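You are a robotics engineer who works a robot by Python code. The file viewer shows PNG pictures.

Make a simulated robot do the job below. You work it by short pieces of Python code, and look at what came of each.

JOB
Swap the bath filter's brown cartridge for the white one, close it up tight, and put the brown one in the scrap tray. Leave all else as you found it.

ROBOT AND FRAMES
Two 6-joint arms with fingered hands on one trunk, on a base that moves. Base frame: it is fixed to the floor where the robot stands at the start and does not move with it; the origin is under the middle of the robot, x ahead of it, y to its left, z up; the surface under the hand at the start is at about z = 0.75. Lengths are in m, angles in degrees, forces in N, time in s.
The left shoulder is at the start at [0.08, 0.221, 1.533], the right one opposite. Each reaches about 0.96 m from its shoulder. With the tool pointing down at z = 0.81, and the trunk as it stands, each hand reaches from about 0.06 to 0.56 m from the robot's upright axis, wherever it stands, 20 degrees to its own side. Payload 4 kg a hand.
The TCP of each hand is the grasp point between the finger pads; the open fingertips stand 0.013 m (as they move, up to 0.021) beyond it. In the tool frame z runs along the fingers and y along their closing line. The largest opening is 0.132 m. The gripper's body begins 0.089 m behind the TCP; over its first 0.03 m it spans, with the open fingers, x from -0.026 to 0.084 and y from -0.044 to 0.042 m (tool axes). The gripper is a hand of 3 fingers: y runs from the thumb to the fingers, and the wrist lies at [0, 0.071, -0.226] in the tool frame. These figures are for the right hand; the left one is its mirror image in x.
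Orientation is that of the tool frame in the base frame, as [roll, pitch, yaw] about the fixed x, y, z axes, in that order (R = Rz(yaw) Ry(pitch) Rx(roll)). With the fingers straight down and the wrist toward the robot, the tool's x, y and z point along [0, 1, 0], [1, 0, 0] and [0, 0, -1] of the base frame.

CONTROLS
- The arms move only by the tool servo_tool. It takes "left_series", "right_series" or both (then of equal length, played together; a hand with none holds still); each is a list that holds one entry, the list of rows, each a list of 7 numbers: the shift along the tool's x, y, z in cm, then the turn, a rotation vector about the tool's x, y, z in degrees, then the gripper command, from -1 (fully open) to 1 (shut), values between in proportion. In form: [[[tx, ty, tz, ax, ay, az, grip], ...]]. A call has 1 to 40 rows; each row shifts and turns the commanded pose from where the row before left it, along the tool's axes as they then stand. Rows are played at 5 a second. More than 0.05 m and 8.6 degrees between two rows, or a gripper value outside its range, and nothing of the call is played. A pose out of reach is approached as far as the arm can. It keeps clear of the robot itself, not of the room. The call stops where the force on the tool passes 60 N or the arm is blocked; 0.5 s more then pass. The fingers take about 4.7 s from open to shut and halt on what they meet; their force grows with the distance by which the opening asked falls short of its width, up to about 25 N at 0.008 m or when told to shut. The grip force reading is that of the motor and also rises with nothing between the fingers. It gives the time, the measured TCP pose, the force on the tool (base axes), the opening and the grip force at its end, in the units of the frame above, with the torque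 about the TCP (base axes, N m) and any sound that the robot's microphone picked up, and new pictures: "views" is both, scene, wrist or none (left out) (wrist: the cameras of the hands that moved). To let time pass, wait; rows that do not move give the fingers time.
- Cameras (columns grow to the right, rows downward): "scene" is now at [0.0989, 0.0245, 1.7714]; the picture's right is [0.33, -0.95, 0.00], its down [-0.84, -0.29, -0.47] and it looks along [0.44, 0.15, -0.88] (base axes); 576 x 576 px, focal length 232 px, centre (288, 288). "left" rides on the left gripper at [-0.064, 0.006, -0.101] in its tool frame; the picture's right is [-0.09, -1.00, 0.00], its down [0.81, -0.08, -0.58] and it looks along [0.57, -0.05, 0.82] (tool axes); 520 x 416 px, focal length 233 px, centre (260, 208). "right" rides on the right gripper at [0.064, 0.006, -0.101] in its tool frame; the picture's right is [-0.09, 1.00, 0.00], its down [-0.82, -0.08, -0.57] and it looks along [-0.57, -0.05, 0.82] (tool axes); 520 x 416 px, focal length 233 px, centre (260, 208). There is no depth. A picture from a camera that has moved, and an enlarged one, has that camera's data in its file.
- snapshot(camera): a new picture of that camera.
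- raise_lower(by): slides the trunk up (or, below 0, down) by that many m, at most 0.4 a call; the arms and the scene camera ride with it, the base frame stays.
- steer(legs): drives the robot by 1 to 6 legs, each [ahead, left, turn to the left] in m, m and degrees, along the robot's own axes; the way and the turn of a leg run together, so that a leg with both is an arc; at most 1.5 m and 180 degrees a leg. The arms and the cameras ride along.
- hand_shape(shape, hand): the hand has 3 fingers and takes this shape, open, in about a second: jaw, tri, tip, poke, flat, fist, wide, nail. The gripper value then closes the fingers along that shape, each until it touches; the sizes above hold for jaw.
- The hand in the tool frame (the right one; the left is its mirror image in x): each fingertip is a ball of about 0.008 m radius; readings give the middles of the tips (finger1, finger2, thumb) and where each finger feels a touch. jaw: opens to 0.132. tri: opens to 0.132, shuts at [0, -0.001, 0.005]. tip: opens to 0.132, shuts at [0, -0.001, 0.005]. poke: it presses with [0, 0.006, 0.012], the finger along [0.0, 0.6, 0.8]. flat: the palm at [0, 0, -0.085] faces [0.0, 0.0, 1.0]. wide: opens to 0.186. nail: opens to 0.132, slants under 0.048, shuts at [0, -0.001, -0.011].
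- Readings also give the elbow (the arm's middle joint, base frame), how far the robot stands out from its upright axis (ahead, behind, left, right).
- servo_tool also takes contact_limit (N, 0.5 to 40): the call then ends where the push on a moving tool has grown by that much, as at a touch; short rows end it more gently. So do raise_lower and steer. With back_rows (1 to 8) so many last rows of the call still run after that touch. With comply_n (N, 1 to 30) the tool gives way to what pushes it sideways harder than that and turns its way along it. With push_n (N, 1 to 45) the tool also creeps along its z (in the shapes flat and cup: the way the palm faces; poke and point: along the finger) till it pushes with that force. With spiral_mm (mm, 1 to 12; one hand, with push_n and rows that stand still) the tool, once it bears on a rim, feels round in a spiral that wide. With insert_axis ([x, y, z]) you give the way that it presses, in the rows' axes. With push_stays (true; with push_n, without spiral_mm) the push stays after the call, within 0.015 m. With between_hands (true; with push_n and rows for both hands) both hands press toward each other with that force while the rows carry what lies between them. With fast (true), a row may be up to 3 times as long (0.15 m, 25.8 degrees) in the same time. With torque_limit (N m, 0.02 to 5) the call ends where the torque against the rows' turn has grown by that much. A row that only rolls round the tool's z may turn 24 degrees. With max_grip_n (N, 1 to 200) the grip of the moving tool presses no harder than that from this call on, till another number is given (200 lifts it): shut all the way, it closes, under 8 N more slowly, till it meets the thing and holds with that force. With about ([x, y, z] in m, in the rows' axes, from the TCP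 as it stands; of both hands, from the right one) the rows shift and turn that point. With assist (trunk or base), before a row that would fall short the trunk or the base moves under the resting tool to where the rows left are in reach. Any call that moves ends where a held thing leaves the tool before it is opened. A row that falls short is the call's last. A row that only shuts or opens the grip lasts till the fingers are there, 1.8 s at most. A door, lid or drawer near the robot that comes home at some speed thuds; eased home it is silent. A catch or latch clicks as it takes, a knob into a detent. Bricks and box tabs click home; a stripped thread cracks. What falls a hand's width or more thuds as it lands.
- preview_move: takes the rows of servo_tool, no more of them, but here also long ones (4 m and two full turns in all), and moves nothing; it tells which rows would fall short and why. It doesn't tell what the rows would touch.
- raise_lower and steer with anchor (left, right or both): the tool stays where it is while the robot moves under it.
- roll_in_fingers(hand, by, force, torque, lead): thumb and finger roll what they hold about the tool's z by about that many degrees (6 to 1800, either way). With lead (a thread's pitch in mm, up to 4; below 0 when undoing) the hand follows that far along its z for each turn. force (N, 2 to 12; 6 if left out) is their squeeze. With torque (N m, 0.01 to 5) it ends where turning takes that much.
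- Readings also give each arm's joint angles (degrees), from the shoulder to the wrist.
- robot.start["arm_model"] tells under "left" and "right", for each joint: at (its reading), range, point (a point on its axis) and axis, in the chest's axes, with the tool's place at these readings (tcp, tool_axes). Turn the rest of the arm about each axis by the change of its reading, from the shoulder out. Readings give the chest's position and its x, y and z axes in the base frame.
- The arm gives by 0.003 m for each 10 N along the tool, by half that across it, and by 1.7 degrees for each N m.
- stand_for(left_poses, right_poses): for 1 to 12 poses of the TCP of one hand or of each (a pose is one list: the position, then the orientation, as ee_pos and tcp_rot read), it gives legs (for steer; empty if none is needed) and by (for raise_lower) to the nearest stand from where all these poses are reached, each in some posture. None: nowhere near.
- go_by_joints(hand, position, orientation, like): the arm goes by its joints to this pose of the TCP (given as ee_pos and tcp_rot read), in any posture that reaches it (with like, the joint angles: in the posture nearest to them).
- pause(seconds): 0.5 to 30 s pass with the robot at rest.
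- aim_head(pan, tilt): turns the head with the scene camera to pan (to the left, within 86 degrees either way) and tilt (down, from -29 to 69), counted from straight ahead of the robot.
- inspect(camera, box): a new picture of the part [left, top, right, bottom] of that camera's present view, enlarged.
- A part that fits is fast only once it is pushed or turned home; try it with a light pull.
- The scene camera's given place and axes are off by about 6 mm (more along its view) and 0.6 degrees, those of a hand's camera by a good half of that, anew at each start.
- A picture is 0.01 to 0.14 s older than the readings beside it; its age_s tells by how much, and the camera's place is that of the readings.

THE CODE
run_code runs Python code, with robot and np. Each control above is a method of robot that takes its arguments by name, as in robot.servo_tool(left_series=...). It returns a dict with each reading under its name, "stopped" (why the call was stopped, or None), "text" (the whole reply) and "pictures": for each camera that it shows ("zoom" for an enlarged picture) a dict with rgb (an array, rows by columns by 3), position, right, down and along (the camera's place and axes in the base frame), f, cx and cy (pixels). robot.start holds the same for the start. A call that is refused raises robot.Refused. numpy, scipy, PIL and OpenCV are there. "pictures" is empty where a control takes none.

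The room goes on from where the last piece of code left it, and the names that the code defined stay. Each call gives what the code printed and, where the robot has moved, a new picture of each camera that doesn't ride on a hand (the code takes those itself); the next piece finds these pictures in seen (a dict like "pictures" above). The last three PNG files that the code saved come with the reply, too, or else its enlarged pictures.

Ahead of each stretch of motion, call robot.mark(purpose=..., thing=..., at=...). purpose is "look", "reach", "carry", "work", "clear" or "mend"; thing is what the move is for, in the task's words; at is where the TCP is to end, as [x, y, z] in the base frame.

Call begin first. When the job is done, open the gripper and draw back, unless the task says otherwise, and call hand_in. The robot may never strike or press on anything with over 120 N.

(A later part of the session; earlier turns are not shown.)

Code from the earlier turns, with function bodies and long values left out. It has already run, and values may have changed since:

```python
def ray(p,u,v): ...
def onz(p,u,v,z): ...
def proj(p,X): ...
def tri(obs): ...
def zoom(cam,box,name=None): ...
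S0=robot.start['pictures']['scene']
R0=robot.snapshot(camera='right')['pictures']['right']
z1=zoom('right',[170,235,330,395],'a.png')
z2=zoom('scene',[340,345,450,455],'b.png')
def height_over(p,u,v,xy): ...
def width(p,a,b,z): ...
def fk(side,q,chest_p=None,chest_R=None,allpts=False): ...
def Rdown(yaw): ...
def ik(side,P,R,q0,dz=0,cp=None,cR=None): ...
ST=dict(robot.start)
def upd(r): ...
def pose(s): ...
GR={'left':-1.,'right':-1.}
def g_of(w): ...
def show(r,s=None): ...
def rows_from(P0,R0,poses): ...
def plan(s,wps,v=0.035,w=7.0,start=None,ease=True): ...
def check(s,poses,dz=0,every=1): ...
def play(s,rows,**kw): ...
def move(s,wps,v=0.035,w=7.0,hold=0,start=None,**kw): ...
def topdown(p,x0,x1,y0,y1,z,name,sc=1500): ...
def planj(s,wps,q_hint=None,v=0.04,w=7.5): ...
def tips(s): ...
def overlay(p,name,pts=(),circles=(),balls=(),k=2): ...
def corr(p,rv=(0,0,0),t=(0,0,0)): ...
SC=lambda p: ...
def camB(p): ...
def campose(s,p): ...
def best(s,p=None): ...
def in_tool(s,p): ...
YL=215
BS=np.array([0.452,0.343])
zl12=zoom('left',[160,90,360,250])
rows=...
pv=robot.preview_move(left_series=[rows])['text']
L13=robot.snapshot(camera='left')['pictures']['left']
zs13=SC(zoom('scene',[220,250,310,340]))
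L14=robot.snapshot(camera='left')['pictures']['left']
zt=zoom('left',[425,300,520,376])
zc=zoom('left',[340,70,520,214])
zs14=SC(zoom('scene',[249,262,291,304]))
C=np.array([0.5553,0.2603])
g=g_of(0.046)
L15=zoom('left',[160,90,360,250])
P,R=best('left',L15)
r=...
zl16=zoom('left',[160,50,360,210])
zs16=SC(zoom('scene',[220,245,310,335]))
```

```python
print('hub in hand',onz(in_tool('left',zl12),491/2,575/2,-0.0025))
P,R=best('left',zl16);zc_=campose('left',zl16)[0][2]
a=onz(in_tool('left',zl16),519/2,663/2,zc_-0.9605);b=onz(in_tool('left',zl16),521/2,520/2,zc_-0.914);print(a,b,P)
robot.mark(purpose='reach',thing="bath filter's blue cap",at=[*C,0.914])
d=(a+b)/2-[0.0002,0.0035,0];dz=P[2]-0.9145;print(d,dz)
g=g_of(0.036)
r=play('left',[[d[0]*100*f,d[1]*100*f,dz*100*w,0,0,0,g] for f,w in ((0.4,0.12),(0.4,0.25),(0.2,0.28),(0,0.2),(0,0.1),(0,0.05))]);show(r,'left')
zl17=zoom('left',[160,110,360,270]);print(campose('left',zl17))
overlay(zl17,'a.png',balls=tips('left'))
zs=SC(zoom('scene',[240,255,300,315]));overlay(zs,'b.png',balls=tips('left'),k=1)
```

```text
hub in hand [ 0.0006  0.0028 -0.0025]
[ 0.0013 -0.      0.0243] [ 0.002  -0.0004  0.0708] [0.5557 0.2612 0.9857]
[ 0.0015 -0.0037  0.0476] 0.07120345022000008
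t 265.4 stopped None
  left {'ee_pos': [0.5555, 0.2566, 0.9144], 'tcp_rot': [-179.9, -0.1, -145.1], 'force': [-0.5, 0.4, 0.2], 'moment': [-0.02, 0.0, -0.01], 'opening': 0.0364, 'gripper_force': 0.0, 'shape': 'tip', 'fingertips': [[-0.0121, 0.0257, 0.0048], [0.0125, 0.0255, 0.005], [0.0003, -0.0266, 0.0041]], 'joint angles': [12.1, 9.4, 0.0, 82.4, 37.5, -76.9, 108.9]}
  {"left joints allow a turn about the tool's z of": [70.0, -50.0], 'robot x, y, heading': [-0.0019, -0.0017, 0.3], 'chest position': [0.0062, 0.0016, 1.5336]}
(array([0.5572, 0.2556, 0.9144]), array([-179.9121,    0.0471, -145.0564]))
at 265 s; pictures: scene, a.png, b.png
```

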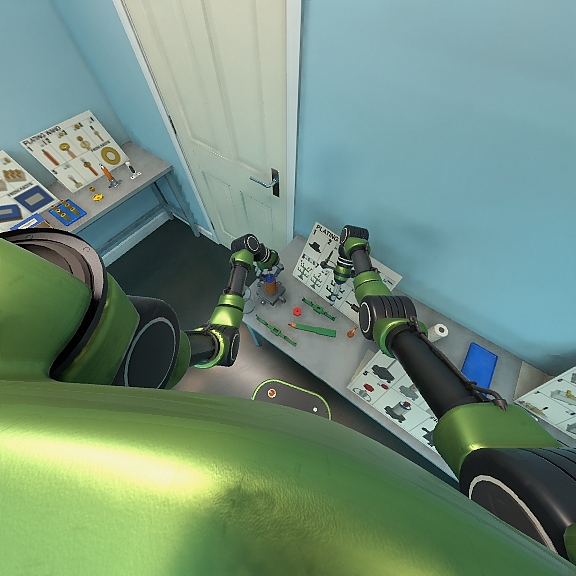

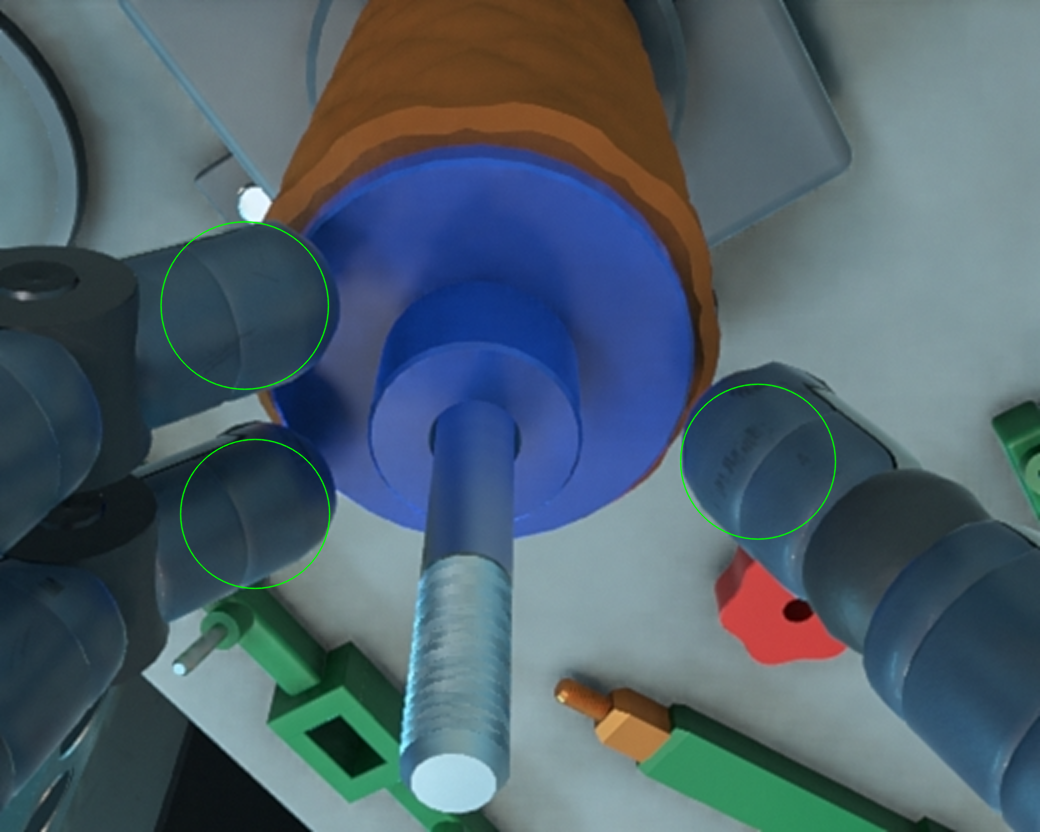

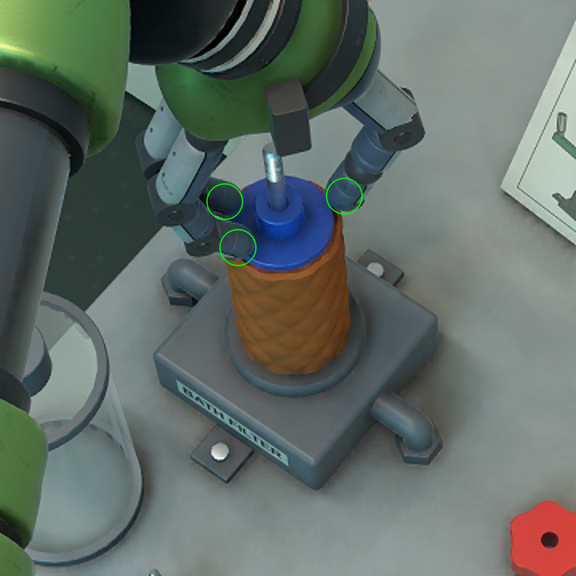

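```python
print(onz(in_tool('left',zl17),476/2,439/2,0.0))
r=play('left',[[0,0.03,0.1,0,0,0,g_of(0.028)],[0,0,0,0,0,0,1],[0,0,0,0,0,0,1],[0,0,0,0,0,0,1]],max_grip_n=10);show(r,'left')
zl18=zoom('left',[160,110,360,270]);print(campose('left',zl18))
CAP_GRASP=best('left',zl18)
overlay(zl18,'a.png',balls=tips('left'))
```

```text
[-0.0013  0.0044  0.    ]
t 267.5 stopped None
  left {'ee_pos': [0.5542, 0.2557, 0.9132], 'tcp_rot': [-179.9, -0.1, -145.1], 'force': [0.6, -0.4, 0.0], 'mean force': [0.15, -0.39, -0.16], 'moment': [0.0, -0.01, -0.02], 'opening': 0.0143, 'gripper_force': 7.1, 'shape': 'tip', 'fingertips': [[-0.0117, 0.017, 0.0048], [0.0121, 0.015, 0.0055], [0.0002, -0.0127, 0.0039]], 'touch': [[-0.0076, 0.0119, 0.0053], [0.0079, 0.0101, 0.0049], [-0.0001, -0.0071, 0.0043]], 'joint angles': [12.2, 9.2, 0.0, 82.4, 37.5, -76.8, 108.8]}
  {"left joints allow a turn about the tool's z of": [70.0, -50.0], 'robot x, y, heading': [-0.0019, -0.0017, 0.3], 'chest position': [0.0062, 0.0016, 1.5336]}
(array([0.5548, 0.2562, 0.9124]), array([-179.9468,    0.0159, -145.1051]))
at 268 s; pictures: scene, a.png
```

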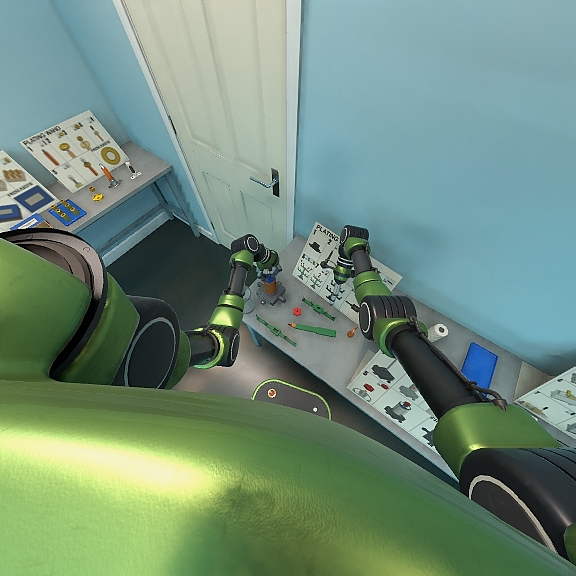

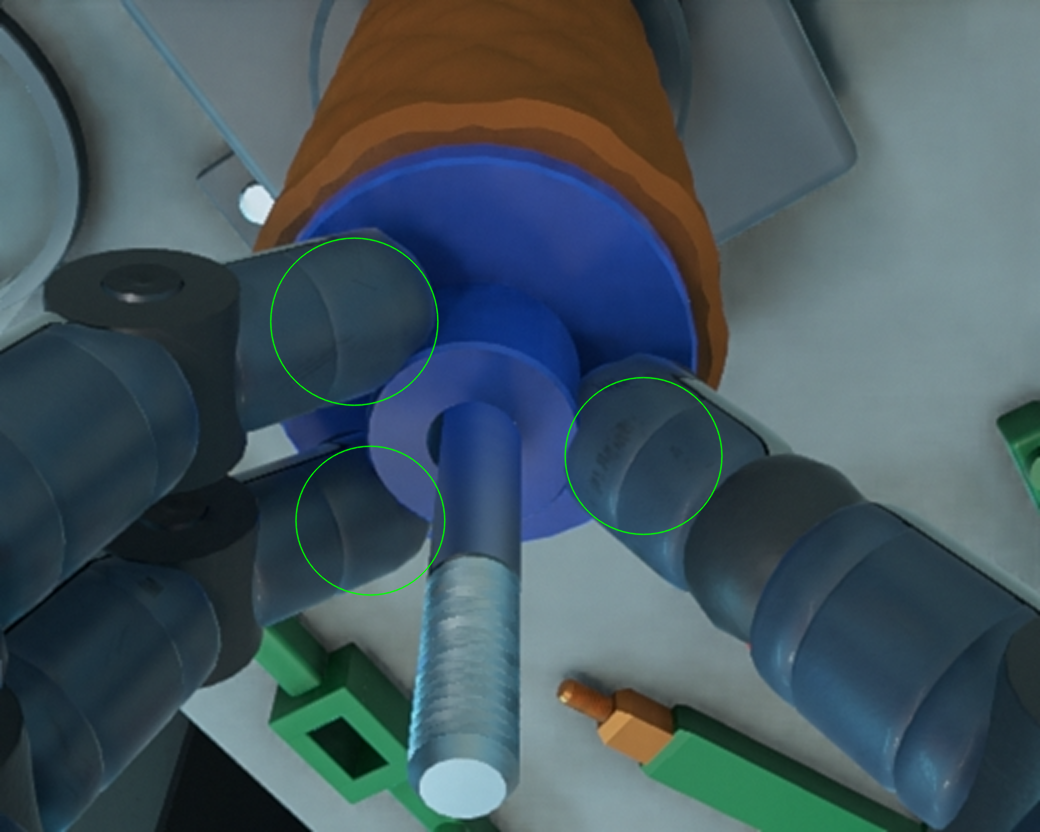

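```python
robot.mark(purpose='carry',thing="bath filter's blue cap",at=[0.58,0.46,1.04])
P,R=best('left',zl18)
off=R@np.array([0,-0.0005,0])
rows=rows_from(P,R,[(P+off+[0,0,z],R,1) for z in np.r_[0.002,np.arange(0.005,0.096,0.005)]])
r=play('left',rows,contact_limit=6);show(r,'left')
zl19=zoom('left',[160,110,360,270]);print(campose('left',zl19))
overlay(zl19,'a.png',balls=tips('left'))
zs19=SC(zoom('scene',[240,250,300,310]));overlay(zs19,'b.png',balls=tips('left'),k=2)
```

```text
t 272.0 stopped None
  left {'ee_pos': [0.554, 0.254, 1.0088], 'tcp_rot': [-179.9, 0.0, -145.1], 'force': [0.8, 0.5, -0.2], 'moment': [0.0, -0.02, -0.01], 'opening': 0.0135, 'gripper_force': 8.4, 'shape': 'tip', 'fingertips': [[-0.0117, 0.0154, 0.0047], [0.0121, 0.015, 0.0055], [0.0002, -0.0127, 0.0039]], 'touch': [[-0.0082, 0.0121, 0.0049], [0.0074, 0.0104, 0.0045], [-0.0006, -0.0069, 0.004]], 'joint angles': [12.0, 10.0, 0.0, 97.3, 36.3, -89.2, 118.4]}
  {"left joints allow a turn about the tool's z of": [40.0, -50.0], 'robot x, y, heading': [-0.0019, -0.0017, 0.3], 'chest position': [0.0062, 0.0016, 1.5336]}
(array([0.5566, 0.2553, 1.0072]), array([ 179.9808,   -0.022 , -145.0551]))
at 272 s; pictures: scene, a.png, b.png
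```

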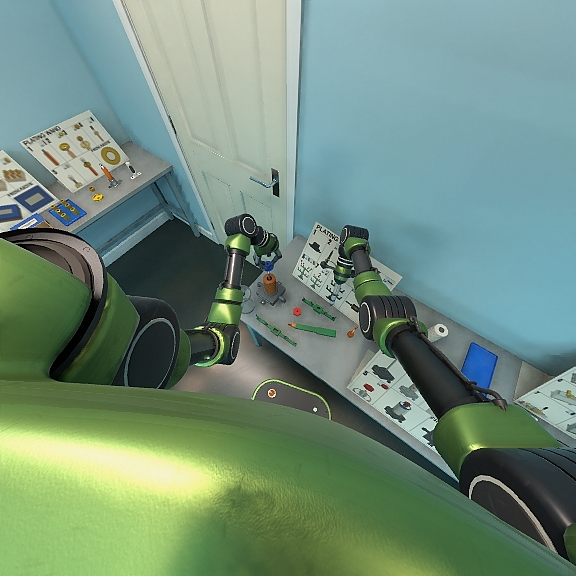

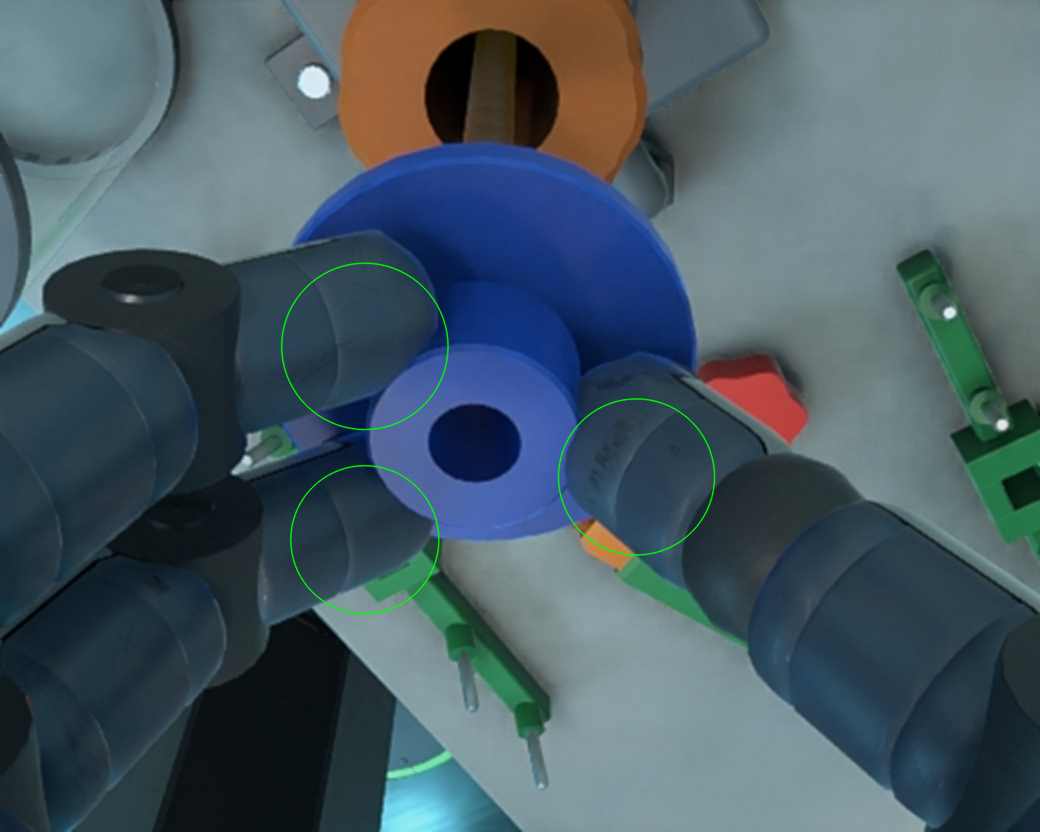

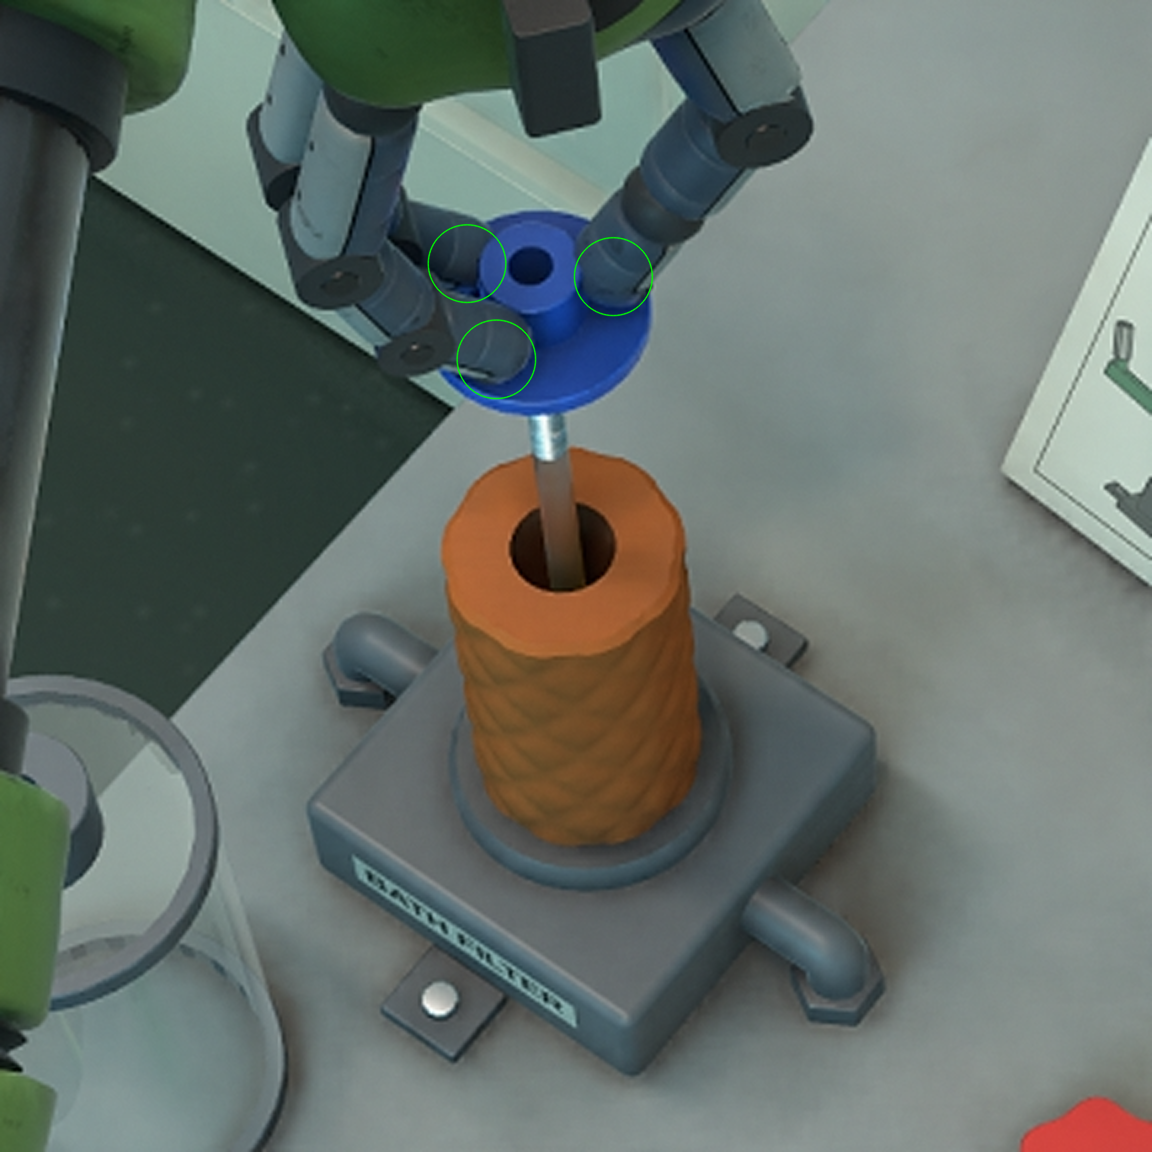

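```python
CAP_ABOVE=best('left',zl19)
s=SC(S0)
bl=onz(s,220+208/2.88,200+214/2.88,0.75);br=np.array([0.519,-0.2035,0.75]);uu=(br-bl)/np.linalg.norm(br-bl);print(bl,np.linalg.norm(br-bl),uu)
o,d=ray(s,220+277/2.88,200+63/2.88);tl=o+d*((bl-o)@uu)/(d@uu);print('card top left',tl,np.linalg.norm(tl-bl))
o,d=ray(s,220+527/2.88,200+224/2.88);tr=o+d*((br-o)@uu)/(d@uu);print('card top right',tr,np.linalg.norm(tr-br))
YR=-12
q,e=ik('right',np.array([*C,1.115]),Rdown(YR),[-45,40,0,60,0,-70,140],cp=np.array(ST['chest position']),cR=np.array(ST['chest axes']).T);print(q,e)
rowsR,posesR=planj('right',[([*C,1.115],Rdown(YR),g_of(0.08))],q_hint=[q])
for P,R,g in posesR[::2]: print(P,R[:,2],'fing',P+R@[0,0.08,0.01],'thumb',P+R@[0,-0.08,0.01])
for X,y in (([*C,0.886],YR),([*C,1.08],YR),([0.55,0,1.08],-40),([0.54,-0.337,1.05],-70),([0.54,-0.337,0.846],-70),([0.577,-0.472,0.843],-75),([0.577,-0.472,0.97],-75)):
    q2,e=ik('right',np.array(X),Rdown(y),q,dz=-0.12);print(X,y,np.round(q2),round(e,1),'elbow',fk('right',q2,np.array(ST['chest position'])-[0,0,0.12],allpts=True)[2][3])
```

```text
[0.6919 0.1974 0.75  ] 0.43656533171298534 [-0.396  -0.9182  0.    ]
card top left [0.8286 0.1384 1.01  ] 0.2995979492424085
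card top right [ 0.9425 -0.3861  0.6344] 0.47545315144967953
[-41.945   41.8583   0.      64.6215  23.181  -73.7172 143.9885] 9.066452616157838e-13
[ 0.5869 -0.022   0.9415] [ 0.0218 -0.0204 -0.9996] fing [ 0.6671 -0.0247  0.9333] thumb [ 0.5072 -0.0196  0.9297]
[ 0.6072 -0.004   0.954 ] [ 0.1205 -0.1055 -0.9871] fing [ 0.6862 -0.0201  0.9553] thumb [0.5306 0.0101 0.9331]
[0.6234 0.0203 0.9728] [ 0.199  -0.1901 -0.9614] fing [ 0.6966 -0.0117  0.9839] thumb [0.5542 0.0485 0.9425]
[0.6308 0.0484 0.994 ] [ 0.2354 -0.2523 -0.9386] fing [0.6938 0.0013 1.0118] thumb [0.5725 0.0905 0.9574]
[0.6296 0.0809 1.016 ] [ 0.2339 -0.285  -0.9296] fing [0.6788 0.0203 1.0362] thumb [0.585  0.1357 0.9772]
[0.6205 0.1182 1.0382] [ 0.2018 -0.2807 -0.9384] fing [0.6538 0.0469 1.056 ] thumb [0.5912 0.1838 1.0016]
[0.6046 0.1605 1.0609] [ 0.1476 -0.2333 -0.9611] fing [0.6209 0.0824 1.072 ] thumb [0.5912 0.234  1.0306]
[0.5828 0.2078 1.0856] [ 0.0791 -0.1403 -0.9869] fing [0.5824 0.1272 1.0869] thumb [0.5849 0.2856 1.0646]
[0.5603 0.2511 1.1096] [ 0.014  -0.0268 -0.9995] fing [0.5464 0.1721 1.1015] thumb [0.5746 0.3296 1.0977]
[np.float64(0.5553), np.float64(0.2603), 0.886] -12 [-42.  41.   0.  47.  27. -58. 136.] 0.0 elbow [ 0.2876 -0.0374  1.1575]
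[np.float64(0.5553), np.float64(0.2603), 1.08] -12 [-42.  46.   0.  71.  22. -84. 148.] 0.0 elbow [ 0.3028 -0.0239  1.1813]
[0.55, 0, 1.08] -40 [-21.  24.   0. 111.  18. -99. 160.] 0.0 elbow [ 0.2579 -0.1525  1.0879]
[0.54, -0.337, 1.05] -70 [  20.   17.    0.  117.   25. -100.  152.] 0.0 elbow [ 0.2182 -0.2706  1.0659]
[0.54, -0.337, 0.846] -70 [ 20.   6.   0.  95.  26. -70. 138.] 0.0 elbow [ 0.152  -0.2468  1.0443]
[0.577, -0.472, 0.843] -75 [ 32.  20.   0.  76.  30. -69. 128.] 0.0 elbow [ 0.2189 -0.3082  1.0736]
[0.577, -0.472, 0.97] -75 [ 32.  23.   0.  92.  28. -86. 138.] 0.0 elbow [ 0.2349 -0.3182  1.0833]
at 272 s; pictures: none, as the robot has not moved
```

```python
s=SC(z2)
fa=onz(s,37,222,0.752);fb=onz(s,521,575,0.752);fu=(fb-fa)/np.linalg.norm(fb-fa);fn=np.array([-fu[1],fu[0],0]);print(fa,fb,fu,fn)
o,d=ray(s,211,27);e_=o+d*((fa-o)@fu)/(d@fu);print('left edge dir',(e_-fa)/np.linalg.norm(e_-fa))
ft0=fa+0.15*fn+[0,0,0.26];ft1=ft0+0.44*fu;print(ft0,ft1)
cardpts=np.array([fa+fu*a+(ft0-fa)*b for a in np.linspace(0,0.44,30) for b in np.linspace(0,1,15)]+[bl+uu*a+(tl-bl)*b for a in np.linspace(0,0.44,30) for b in np.linspace(0,1,15)])
def segd(a,b,X):
    t=np.clip((X-a)@(b-a)/((b-a)@(b-a)),0,1);return np.linalg.norm(X-a-t[:,None]*(b-a),axis=1).min()
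def clear(side,q,cp):
    P,R,p=fk(side,q,cp,allpts=True)
    return np.round([segd(p[1],p[3],cardpts)-0.075,segd(p[3],p[4],cardpts)-0.065,segd(p[4],p[5],cardpts)-0.05,segd(p[6],P+R@[0,0,-0.11],cardpts)-0.045,segd(P+R@[0.07,0,-0.11],P+R@[0,0,-0.11],cardpts)-0.02,segd(P+R@[0,0.07,-0.02],P+R@[0,-0.07,-0.02],cardpts)-0.025],3)
cp0=np.array(ST['chest position'])
for dz in (-0.05,-0.07,-0.1):
    print('dz',dz)
    for X,y in (([*C,0.886],-25),([*C,1.08],-25),([0.54,-0.337,0.846],-25),([0.54,-0.337,0.846],-50),([0.577,-0.472,0.843],-25),([0.577,-0.472,0.843],-50),([0.577,-0.472,1.0],-50),([0.52,-0.3,1.06],-50),([0.52,-0.1,1.08],-45)):
        q2,e=ik('right',np.array(X),Rdown(y),q,cp=cp0+[0,0,dz]);print('  ',np.array(X),y,np.round(q2),round(e,1),clear('right',q2,cp0+[0,0,dz]))
```

```text
[ 0.2552 -0.1817  0.752 ] [ 0.142  -0.5455  0.752 ] [-0.2972 -0.9548  0.    ] [ 0.9548 -0.2972  0.    ]
left edge dir [ 0.4489 -0.1397  0.8826]
[ 0.3984 -0.2263  1.012 ] [ 0.2677 -0.6464  1.012 ]
dz -0.05
   [0.5553 0.2603 0.886 ] -25 [-43.  45.   0.  28.  23. -38. 144.] 0.0 [0.254 0.253 0.262 0.208 0.172 0.183]
   [0.5553 0.2603 1.08  ] -25 [-43.  41.   0.  69.  14. -72. 159.] 0.0 [0.236 0.246 0.299 0.304 0.271 0.279]
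   [ 0.54  -0.337  0.846] -25 [ 23.  14.   0.  73.  40. -86.  90.] 0.0 [0.139 0.038 0.018 0.073 0.092 0.017]
   [ 0.54  -0.337  0.846] -50 [ 22.   9.   0.  80.  37. -71. 111.] 0.0 [0.161 0.056 0.014 0.073 0.098 0.033]
   [ 0.577 -0.472  0.843] -25 [ 34.  34.   0.  41.  40. -84.  73.] 0.0 [0.121 0.054 0.068 0.178 0.203 0.147]
   [ 0.577 -0.472  0.843] -50 [ 34.  26.   0.  54.  40. -72.  96.] 0.0 [0.114 0.033 0.043 0.178 0.203 0.167]
   [ 0.577 -0.472  1.   ] -50 [ 34.  25.   0.  82.  38. -93. 113.] 0.0 [0.115 0.08  0.095 0.197 0.222 0.138]
   [ 0.52 -0.3   1.06] -50 [ 18.  10.   0. 115.  33. -99. 135.] 0.0 [0.155 0.102 0.117 0.165 0.183 0.082]
   [ 0.52 -0.1   1.08] -45 [-10.  10.   0. 118.  21. -94. 154.] 0.0 [0.163 0.123 0.138 0.205 0.199 0.112]
dz -0.07
   [0.5553 0.2603 0.886 ] -25 [-43.  42.   0.  37.  20. -43. 148.] 0.0 [0.227 0.233 0.254 0.208 0.172 0.183]
   [0.5553 0.2603 1.08  ] -25 [-43.  42.   0.  70.  14. -75. 159.] 0.0 [0.226 0.236 0.294 0.304 0.271 0.279]
   [ 0.54  -0.337  0.846] -25 [ 23.  13.   0.  77.  40. -89.  92.] 0.0 [0.131 0.028 0.009 0.073 0.092 0.017]
   [ 0.54  -0.337  0.846] -50 [ 22.   8.   0.  84.  36. -74. 114.] 0.0 [0.152 0.049 0.006 0.073 0.098 0.033]
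   [ 0.577 -0.472  0.843] -25 [ 34.  32.   0.  48.  39. -88.  77.] 0.0 [0.1   0.034 0.049 0.178 0.203 0.147]
   [ 0.577 -0.472  0.843] -50 [ 34.  25.   0.  59.  40. -75.  99.] 0.0 [0.099 0.017 0.028 0.178 0.203 0.167]
   [ 0.577 -0.472  1.   ] -50 [ 34.  26.   0.  84.  38. -96. 115.] 0.0 [0.099 0.068 0.083 0.197 0.222 0.138]
   [ 0.52 -0.3   1.06] -50 [  18.   11.    0.  117.   34. -102.  137.] 0.0 [0.138 0.089 0.104 0.165 0.183 0.082]
   [ 0.52 -0.1   1.08] -45 [-10.  12.   0. 120.  22. -97. 155.] 0.0 [0.146 0.11  0.125 0.205 0.199 0.112]
dz -0.1
   [0.5553 0.2603 0.886 ] -25 [-43.  40.   0.  46.  18. -50. 151.] 0.0 [0.201 0.21  0.24  0.208 0.172 0.183]
   [0.5553 0.2603 1.08  ] -25 [-43.  44.   0.  73.  14. -79. 160.] 0.0 [0.213 0.223 0.289 0.304 0.271 0.279]
   [ 0.54  -0.337  0.846] -25 [ 23.  13.   0.  83.  40. -93.  95.] 0.0 [ 0.117  0.016 -0.006  0.073  0.092  0.017]
   [ 0.54  -0.337  0.846] -50 [ 22.   8.   0.  89.  35. -78. 117.] 0.0 [ 0.138  0.038 -0.006  0.073  0.098  0.033]
   [ 0.577 -0.472  0.843] -25 [ 34.  31.   0.  56.  39. -93.  81.] 0.0 [0.074 0.009 0.024 0.178 0.203 0.147]
   [ 0.577 -0.472  0.843] -50 [ 34.  24.   0.  65.  39. -80. 102.] 0.0 [ 0.081 -0.004  0.007  0.178  0.203  0.167]
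   [ 0.577 -0.472  1.   ] -50 [ 34.  27.   0.  88.  39. -99. 118.] 0.0 [0.076 0.051 0.067 0.197 0.222 0.138]
   [ 0.52 -0.3   1.06] -50 [  18.   14.    0.  119.   34. -106.  140.] 0.0 [0.111 0.069 0.084 0.165 0.183 0.082]
   [ 0.52 -0.1   1.08] -45 [ -10.   15.    0.  122.   22. -101.  157.] 0.0 [0.121 0.092 0.107 0.205 0.199 0.112]
at 272 s; pictures: none, as the robot has not moved
```

```python
YR=-25
q,e=ik('right',np.array([*C,1.06]),Rdown(YR),[-45,40,0,60,0,-70,150],cp=np.array(ST['chest position']),cR=np.array(ST['chest axes']).T);print(q,e)
rowsR,posesR=planj('right',[([*C,1.06],Rdown(YR),g_of(0.078))],q_hint=[q])
rod=np.array([[*C,z] for z in (0.9,0.93,0.96)])
print('card',min(segd(P+R@[0,0.075,0.005],P+R@[0,-0.075,0.005],cardpts) for P,R,g in posesR),'rod',min(segd(P+R@[0,0.075,0.005],P+R@[0,-0.075,0.005],rod) for P,R,g in posesR))
P,R=CAP_ABOVE
PARK=np.array([0.585,0.48,1.04])
rowsL,posesL=plan('left',[(P+[0.002,0.015,0.012],R,1),(PARK,R,1)],v=0.03,start=(P,R))
print(len(rowsL),len(rowsR));rowsL+=[[0,0,0,0,0,0,1]]*(len(rowsR)-len(rowsL))
pv=robot.preview_move(left_series=[rowsL],right_series=[rowsR])['text'];print(pv)
```

```text
[-43.2526  39.0815   0.      60.3861  15.5501 -62.4638 155.6603] 2.536318627841321e-12
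card 0.03486259651331038 rod 0.06529193316884258
10 20
every row is in reach
left fingertips at the last pose, as now bent (base frame): [[0.586, 0.501, 1.035], [0.567, 0.487, 1.035], [0.592, 0.471, 1.036]]
right fingertips at the last pose, as now bent (base frame): [[0.533, 0.187, 1.056], [0.511, 0.197, 1.056], [0.585, 0.327, 1.057]]
at 272 s; pictures: scene
```

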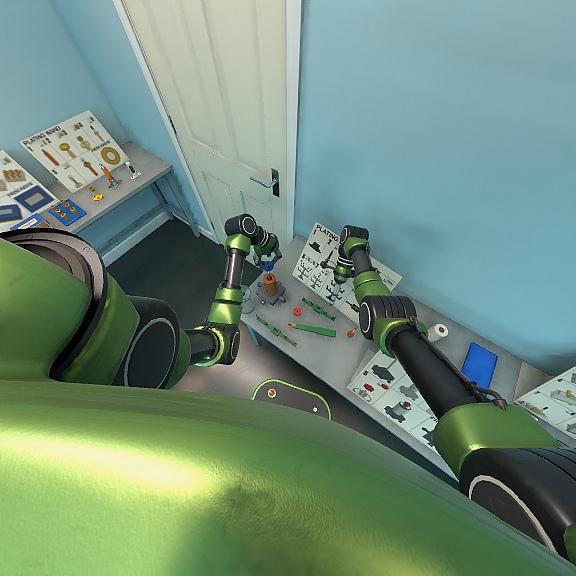

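```python
n=len(posesR)
p2=[(P+np.array([-0.018,0.006,0.008])*np.sin(np.pi*(i+1)/n)**2,R,g) for i,(P,R,g) in enumerate(posesR)]
q0,_=ik('right',*pose('right'),ST['right_joint angles'],cp=np.array(ST['chest position']),cR=np.array(ST['chest axes']).T)
rowsR2=rows_from(*pose('right'),p2)
pv=robot.preview_move(left_series=[rowsL],right_series=[rowsR2])['text'];print(pv)
if not pv.startswith('every'): rowsR2=rowsR
robot.mark(purpose='reach',thing='brown cartridge',at=[*C,1.01])
r=upd(robot.servo_tool(left_series=[rowsL],right_series=[rowsR2]));GR['right']=rowsR2[-1][6];show(r)
if not r['stopped']:
    r=upd(robot.raise_lower(by=-0.05));show(r)
R20=robot.snapshot(camera='right')['pictures']['right'];print(campose('right',R20))
zr20=zoom('right',[160,50,360,210])
overlay(zr20,'a.png',balls=tips('right'))
zs20=SC(zoom('scene',[340,270,520,450]));overlay(zs20,'b.png',k=2)
zs20b=SC(zoom('scene',[230,230,320,320]));overlay(zs20b,'c.png',balls=tips('right'),k=2)
```

```text
every row is in reach
left fingertips at the last pose, as now bent (base frame): [[0.586, 0.501, 1.035], [0.567, 0.487, 1.035], [0.592, 0.471, 1.036]]
right fingertips at the last pose, as now bent (base frame): [[0.533, 0.187, 1.056], [0.511, 0.197, 1.056], [0.585, 0.327, 1.057]]
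t 277.3 stopped None
  left {'ee_pos': [0.5857, 0.4829, 1.0375], 'tcp_rot': [-179.9, -0.1, -145.1], 'force': [0.2, 0.2, -0.7], 'moment': [0.0, 0.01, 0.0], 'opening': 0.0136, 'gripper_force': 7.4, 'shape': 'tip', 'fingertips': [[-0.0117, 0.0154, 0.0047], [0.0121, 0.015, 0.0055], [-0.0002, -0.0146, 0.0039]], 'touch': [[-0.0087, 0.0112, 0.0048], [0.008, 0.0098, 0.0057], [-0.0002, -0.0073, 0.0038]], 'joint angles': [34.6, 29.7, 0.0, 73.6, 40.7, -99.7, 98.8]}
  right {'ee_pos': [0.5544, 0.2584, 1.0615], 'tcp_rot': [180.0, -0.1, -25.1], 'force': [0.4, -0.2, 0.0], 'moment': [-0.01, -0.02, 0.02], 'opening': 0.079, 'gripper_force': 0.0, 'shape': 'jaw', 'fingertips': [[0.0118, 0.047, 0.0048], [-0.012, 0.0469, 0.0048], [0.0001, -0.049, 0.0033]], 'joint angles': [-43.1, 37.9, 0.0, 63.4, 15.4, -63.9, 155.9]}
  {"left joints allow a turn about the tool's z of": [30.0, -70.0], "right joints allow a turn about the tool's z of": [10.0, -70.0], 'robot x, y, heading': [-0.0019, -0.0017, 0.3], 'chest position': [0.0044, 0.0028, 1.5329]}
t 278.7 stopped None
  left {'ee_pos': [0.5841, 0.4826, 0.9878], 'tcp_rot': [-179.8, 0.0, -145.1], 'force': [0.8, -0.1, -0.5], 'moment': [0.0, 0.02, -0.01], 'opening': 0.0136, 'gripper_force': 6.7, 'shape': 'tip', 'fingertips': [[-0.0117, 0.0154, 0.0047], [0.0121, 0.015, 0.0055], [-0.0002, -0.0146, 0.0039]], 'touch': [[-0.0085, 0.011, 0.0048], [0.008, 0.0099, 0.0053], [-0.0001, -0.0071, 0.0042]], 'joint angles': [34.6, 29.6, 0.0, 73.7, 40.8, -99.8, 98.8]}
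  right {'ee_pos': [0.5541, 0.2586, 1.0124], 'tcp_rot': [180.0, 0.0, -25.1], 'force': [0.4, -0.1, -0.2], 'moment': [0.01, 0.02, -0.05], 'opening': 0.079, 'gripper_force': 0.0, 'shape': 'jaw', 'fingertips': [[0.0118, 0.047, 0.0048], [-0.012, 0.0469, 0.0048], [0.0001, -0.049, 0.0033]], 'joint angles': [-43.1, 38.0, 0.0, 63.1, 15.4, -63.9, 155.8]}
  {'robot x, y, heading': [-0.0019, -0.0017, 0.3], 'chest position': [0.0055, 0.0025, 1.4835]}
(array([0.5546, 0.2582, 1.0134]), array([-179.9275,   -0.1356,  -24.9399]))
at 279 s; pictures: scene, a.png, b.png, c.png
```

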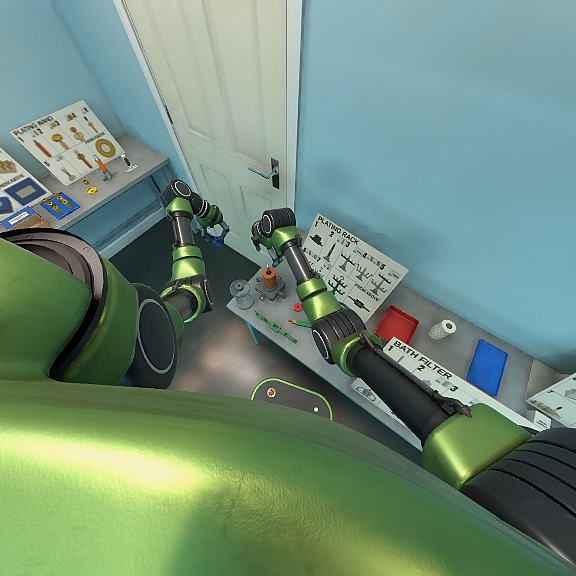

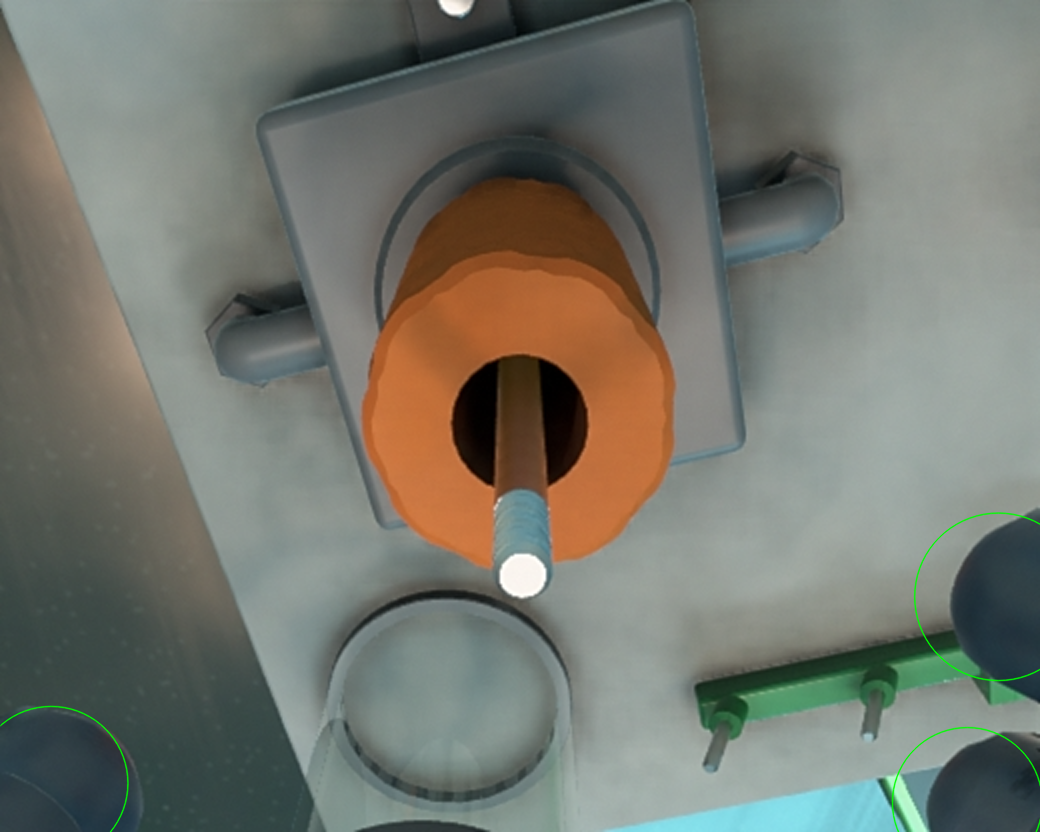

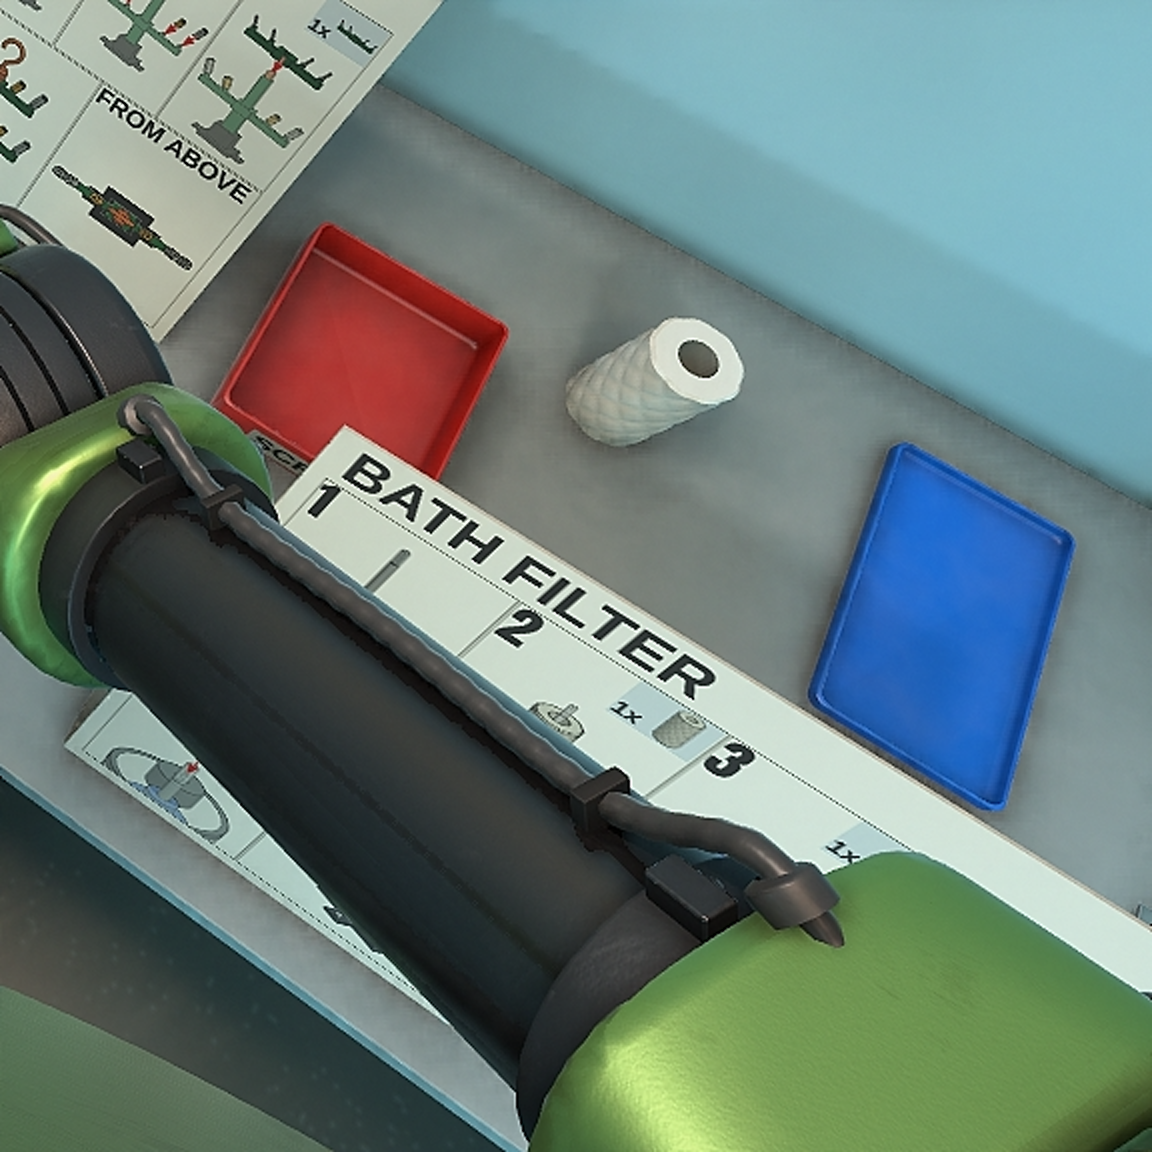

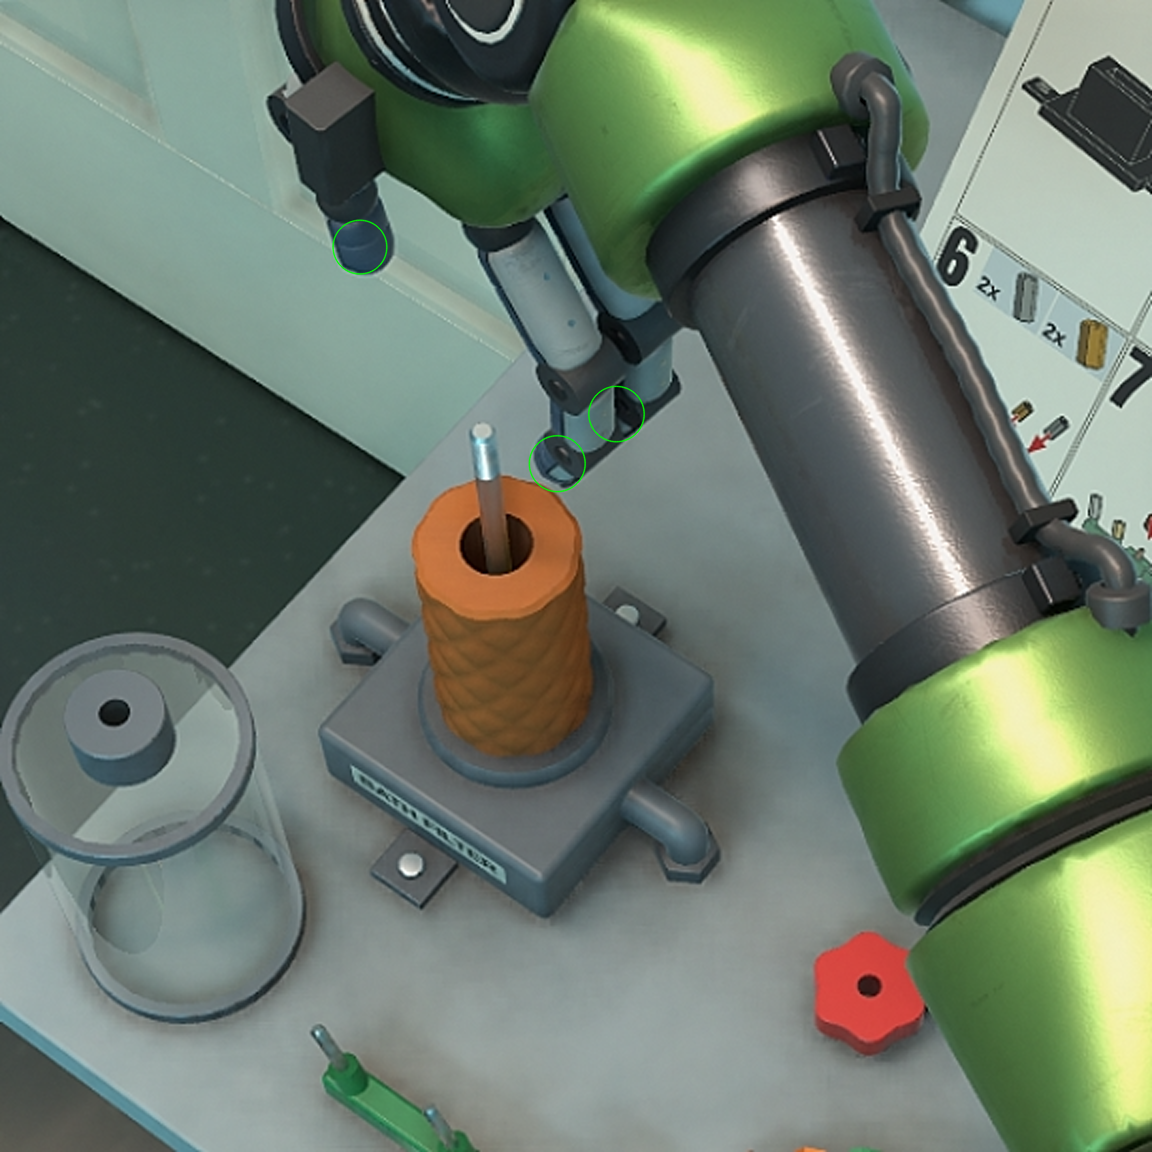

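```python
zc_=campose('right',zr20)[0][2]
it=in_tool('right',zr20)
print(onz(it,523/2,575/2,zc_-0.9605),onz(it,520/2,424/2,zc_-0.893),onz(zr20,523/2,575/2,0.9605),onz(zr20,520/2,424/2,0.893), width(zr20,(363/2,420/2),(675/2,410/2),0.893))
T=[onz(zs20,u/2,v/2,0.7855) for u,v in ((326,222),(511,327),(216,400))];print('tray',T)
W=onz(zs20,698/2,358/2,0.851);print('white',W,tri([(zs20,698/2,358/2),(z1,340,366)]),width(zs20,(650/2,345/2),(745/2,372/2),0.851))
o,d=ray(zs20,345/2,425/2);ft0=o+d*((fa-o)@fu)/(d@fu);print('card top',ft0,onz(zs20,65/2,745/2,0.752))
overlay(R20,'a.png',balls=tips('right'))
Lw=robot.snapshot(camera='left')['pictures']['left'];overlay(Lw,'b.png',balls=tips('right'),pts=[[*C,0.9605]])
```

```text
[-0.003   0.0001  0.0529] [-0.003  -0.0003  0.1204] [0.552  0.2594 0.9605] [0.5523 0.2598 0.893 ] 0.056502665393966395
tray [array([ 0.6356, -0.2772,  0.7855]), array([ 0.5986, -0.4036,  0.7855]), array([ 0.4848, -0.2254,  0.7855])]
white [ 0.5803 -0.4838  0.851 ] (array([ 0.5781, -0.4802,  0.8591]), [np.float64(0.0020894427708413234), np.float64(0.002089442770841459)]) 0.05558932383570805
card top [ 0.3992 -0.2265  1.012 ] [ 0.2545 -0.1819  0.752 ]
at 279 s; pictures: a.png, b.png
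```

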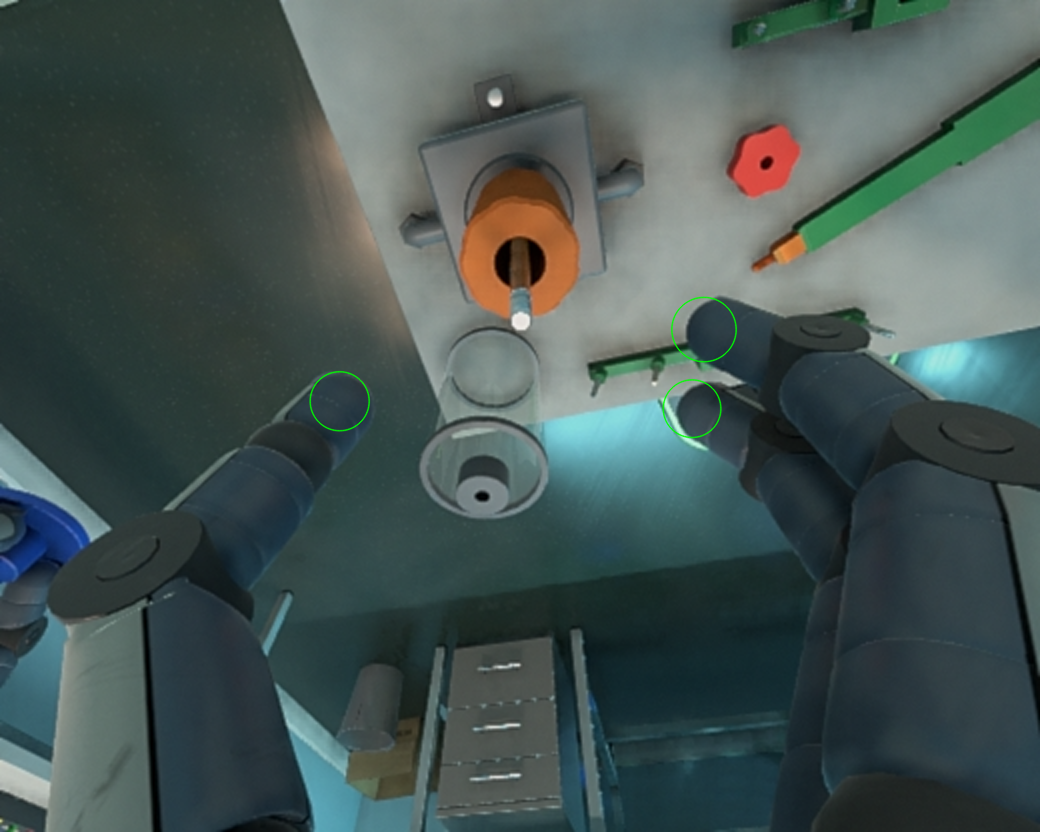

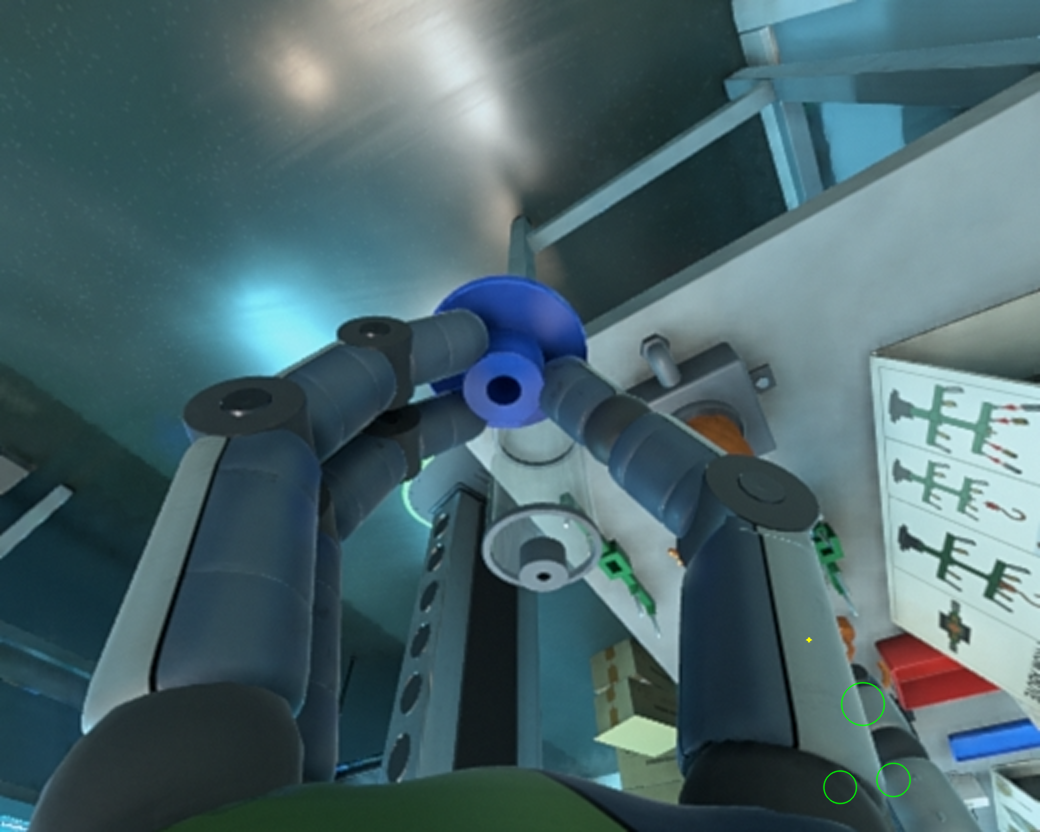

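```python
robot.mark(purpose='reach',thing='brown cartridge',at=[*C,0.887])
P,R=best('right',zr20)
r=move('right',[([C[0]-0.0008,C[1],0.96],Rdown(YR),g_of(0.074)),([C[0]-0.0008,C[1],0.887],Rdown(YR),g_of(0.074))],v=0.022,start=(P,R))
R21=robot.snapshot(camera='right')['pictures']['right'];print(campose('right',R21))
overlay(R21,'a.png',balls=tips('right'))
zs=SC(zoom('scene',[230,230,320,320]));overlay(zs,'c.png',balls=tips('right'),k=1)
```

```text
t 280.8 stopped None
  right {'ee_pos': [0.5549, 0.261, 0.8851], 'tcp_rot': [180.0, 0.0, -25.1], 'force': [-0.5, 0.2, 0.4], 'moment': [0.0, 0.01, -0.03], 'opening': 0.0743, 'gripper_force': 0.0, 'shape': 'jaw', 'fingertips': [[0.013, 0.0451, 0.0047], [-0.0122, 0.0452, 0.0054], [0.0006, -0.045, 0.0038]], 'joint angles': [-43.3, 43.2, 0.0, 32.3, 21.8, -39.4, 145.7]}
  {"right joints allow a turn about the tool's z of": [10.0, -10.0], 'robot x, y, heading': [-0.0019, -0.0017, 0.3], 'chest position': [0.0058, 0.0027, 1.4835]}
(array([0.5562, 0.261 , 0.8858]), array([-179.9262,   -0.1347,  -24.8491]))
at 281 s; pictures: scene, a.png, c.png
```

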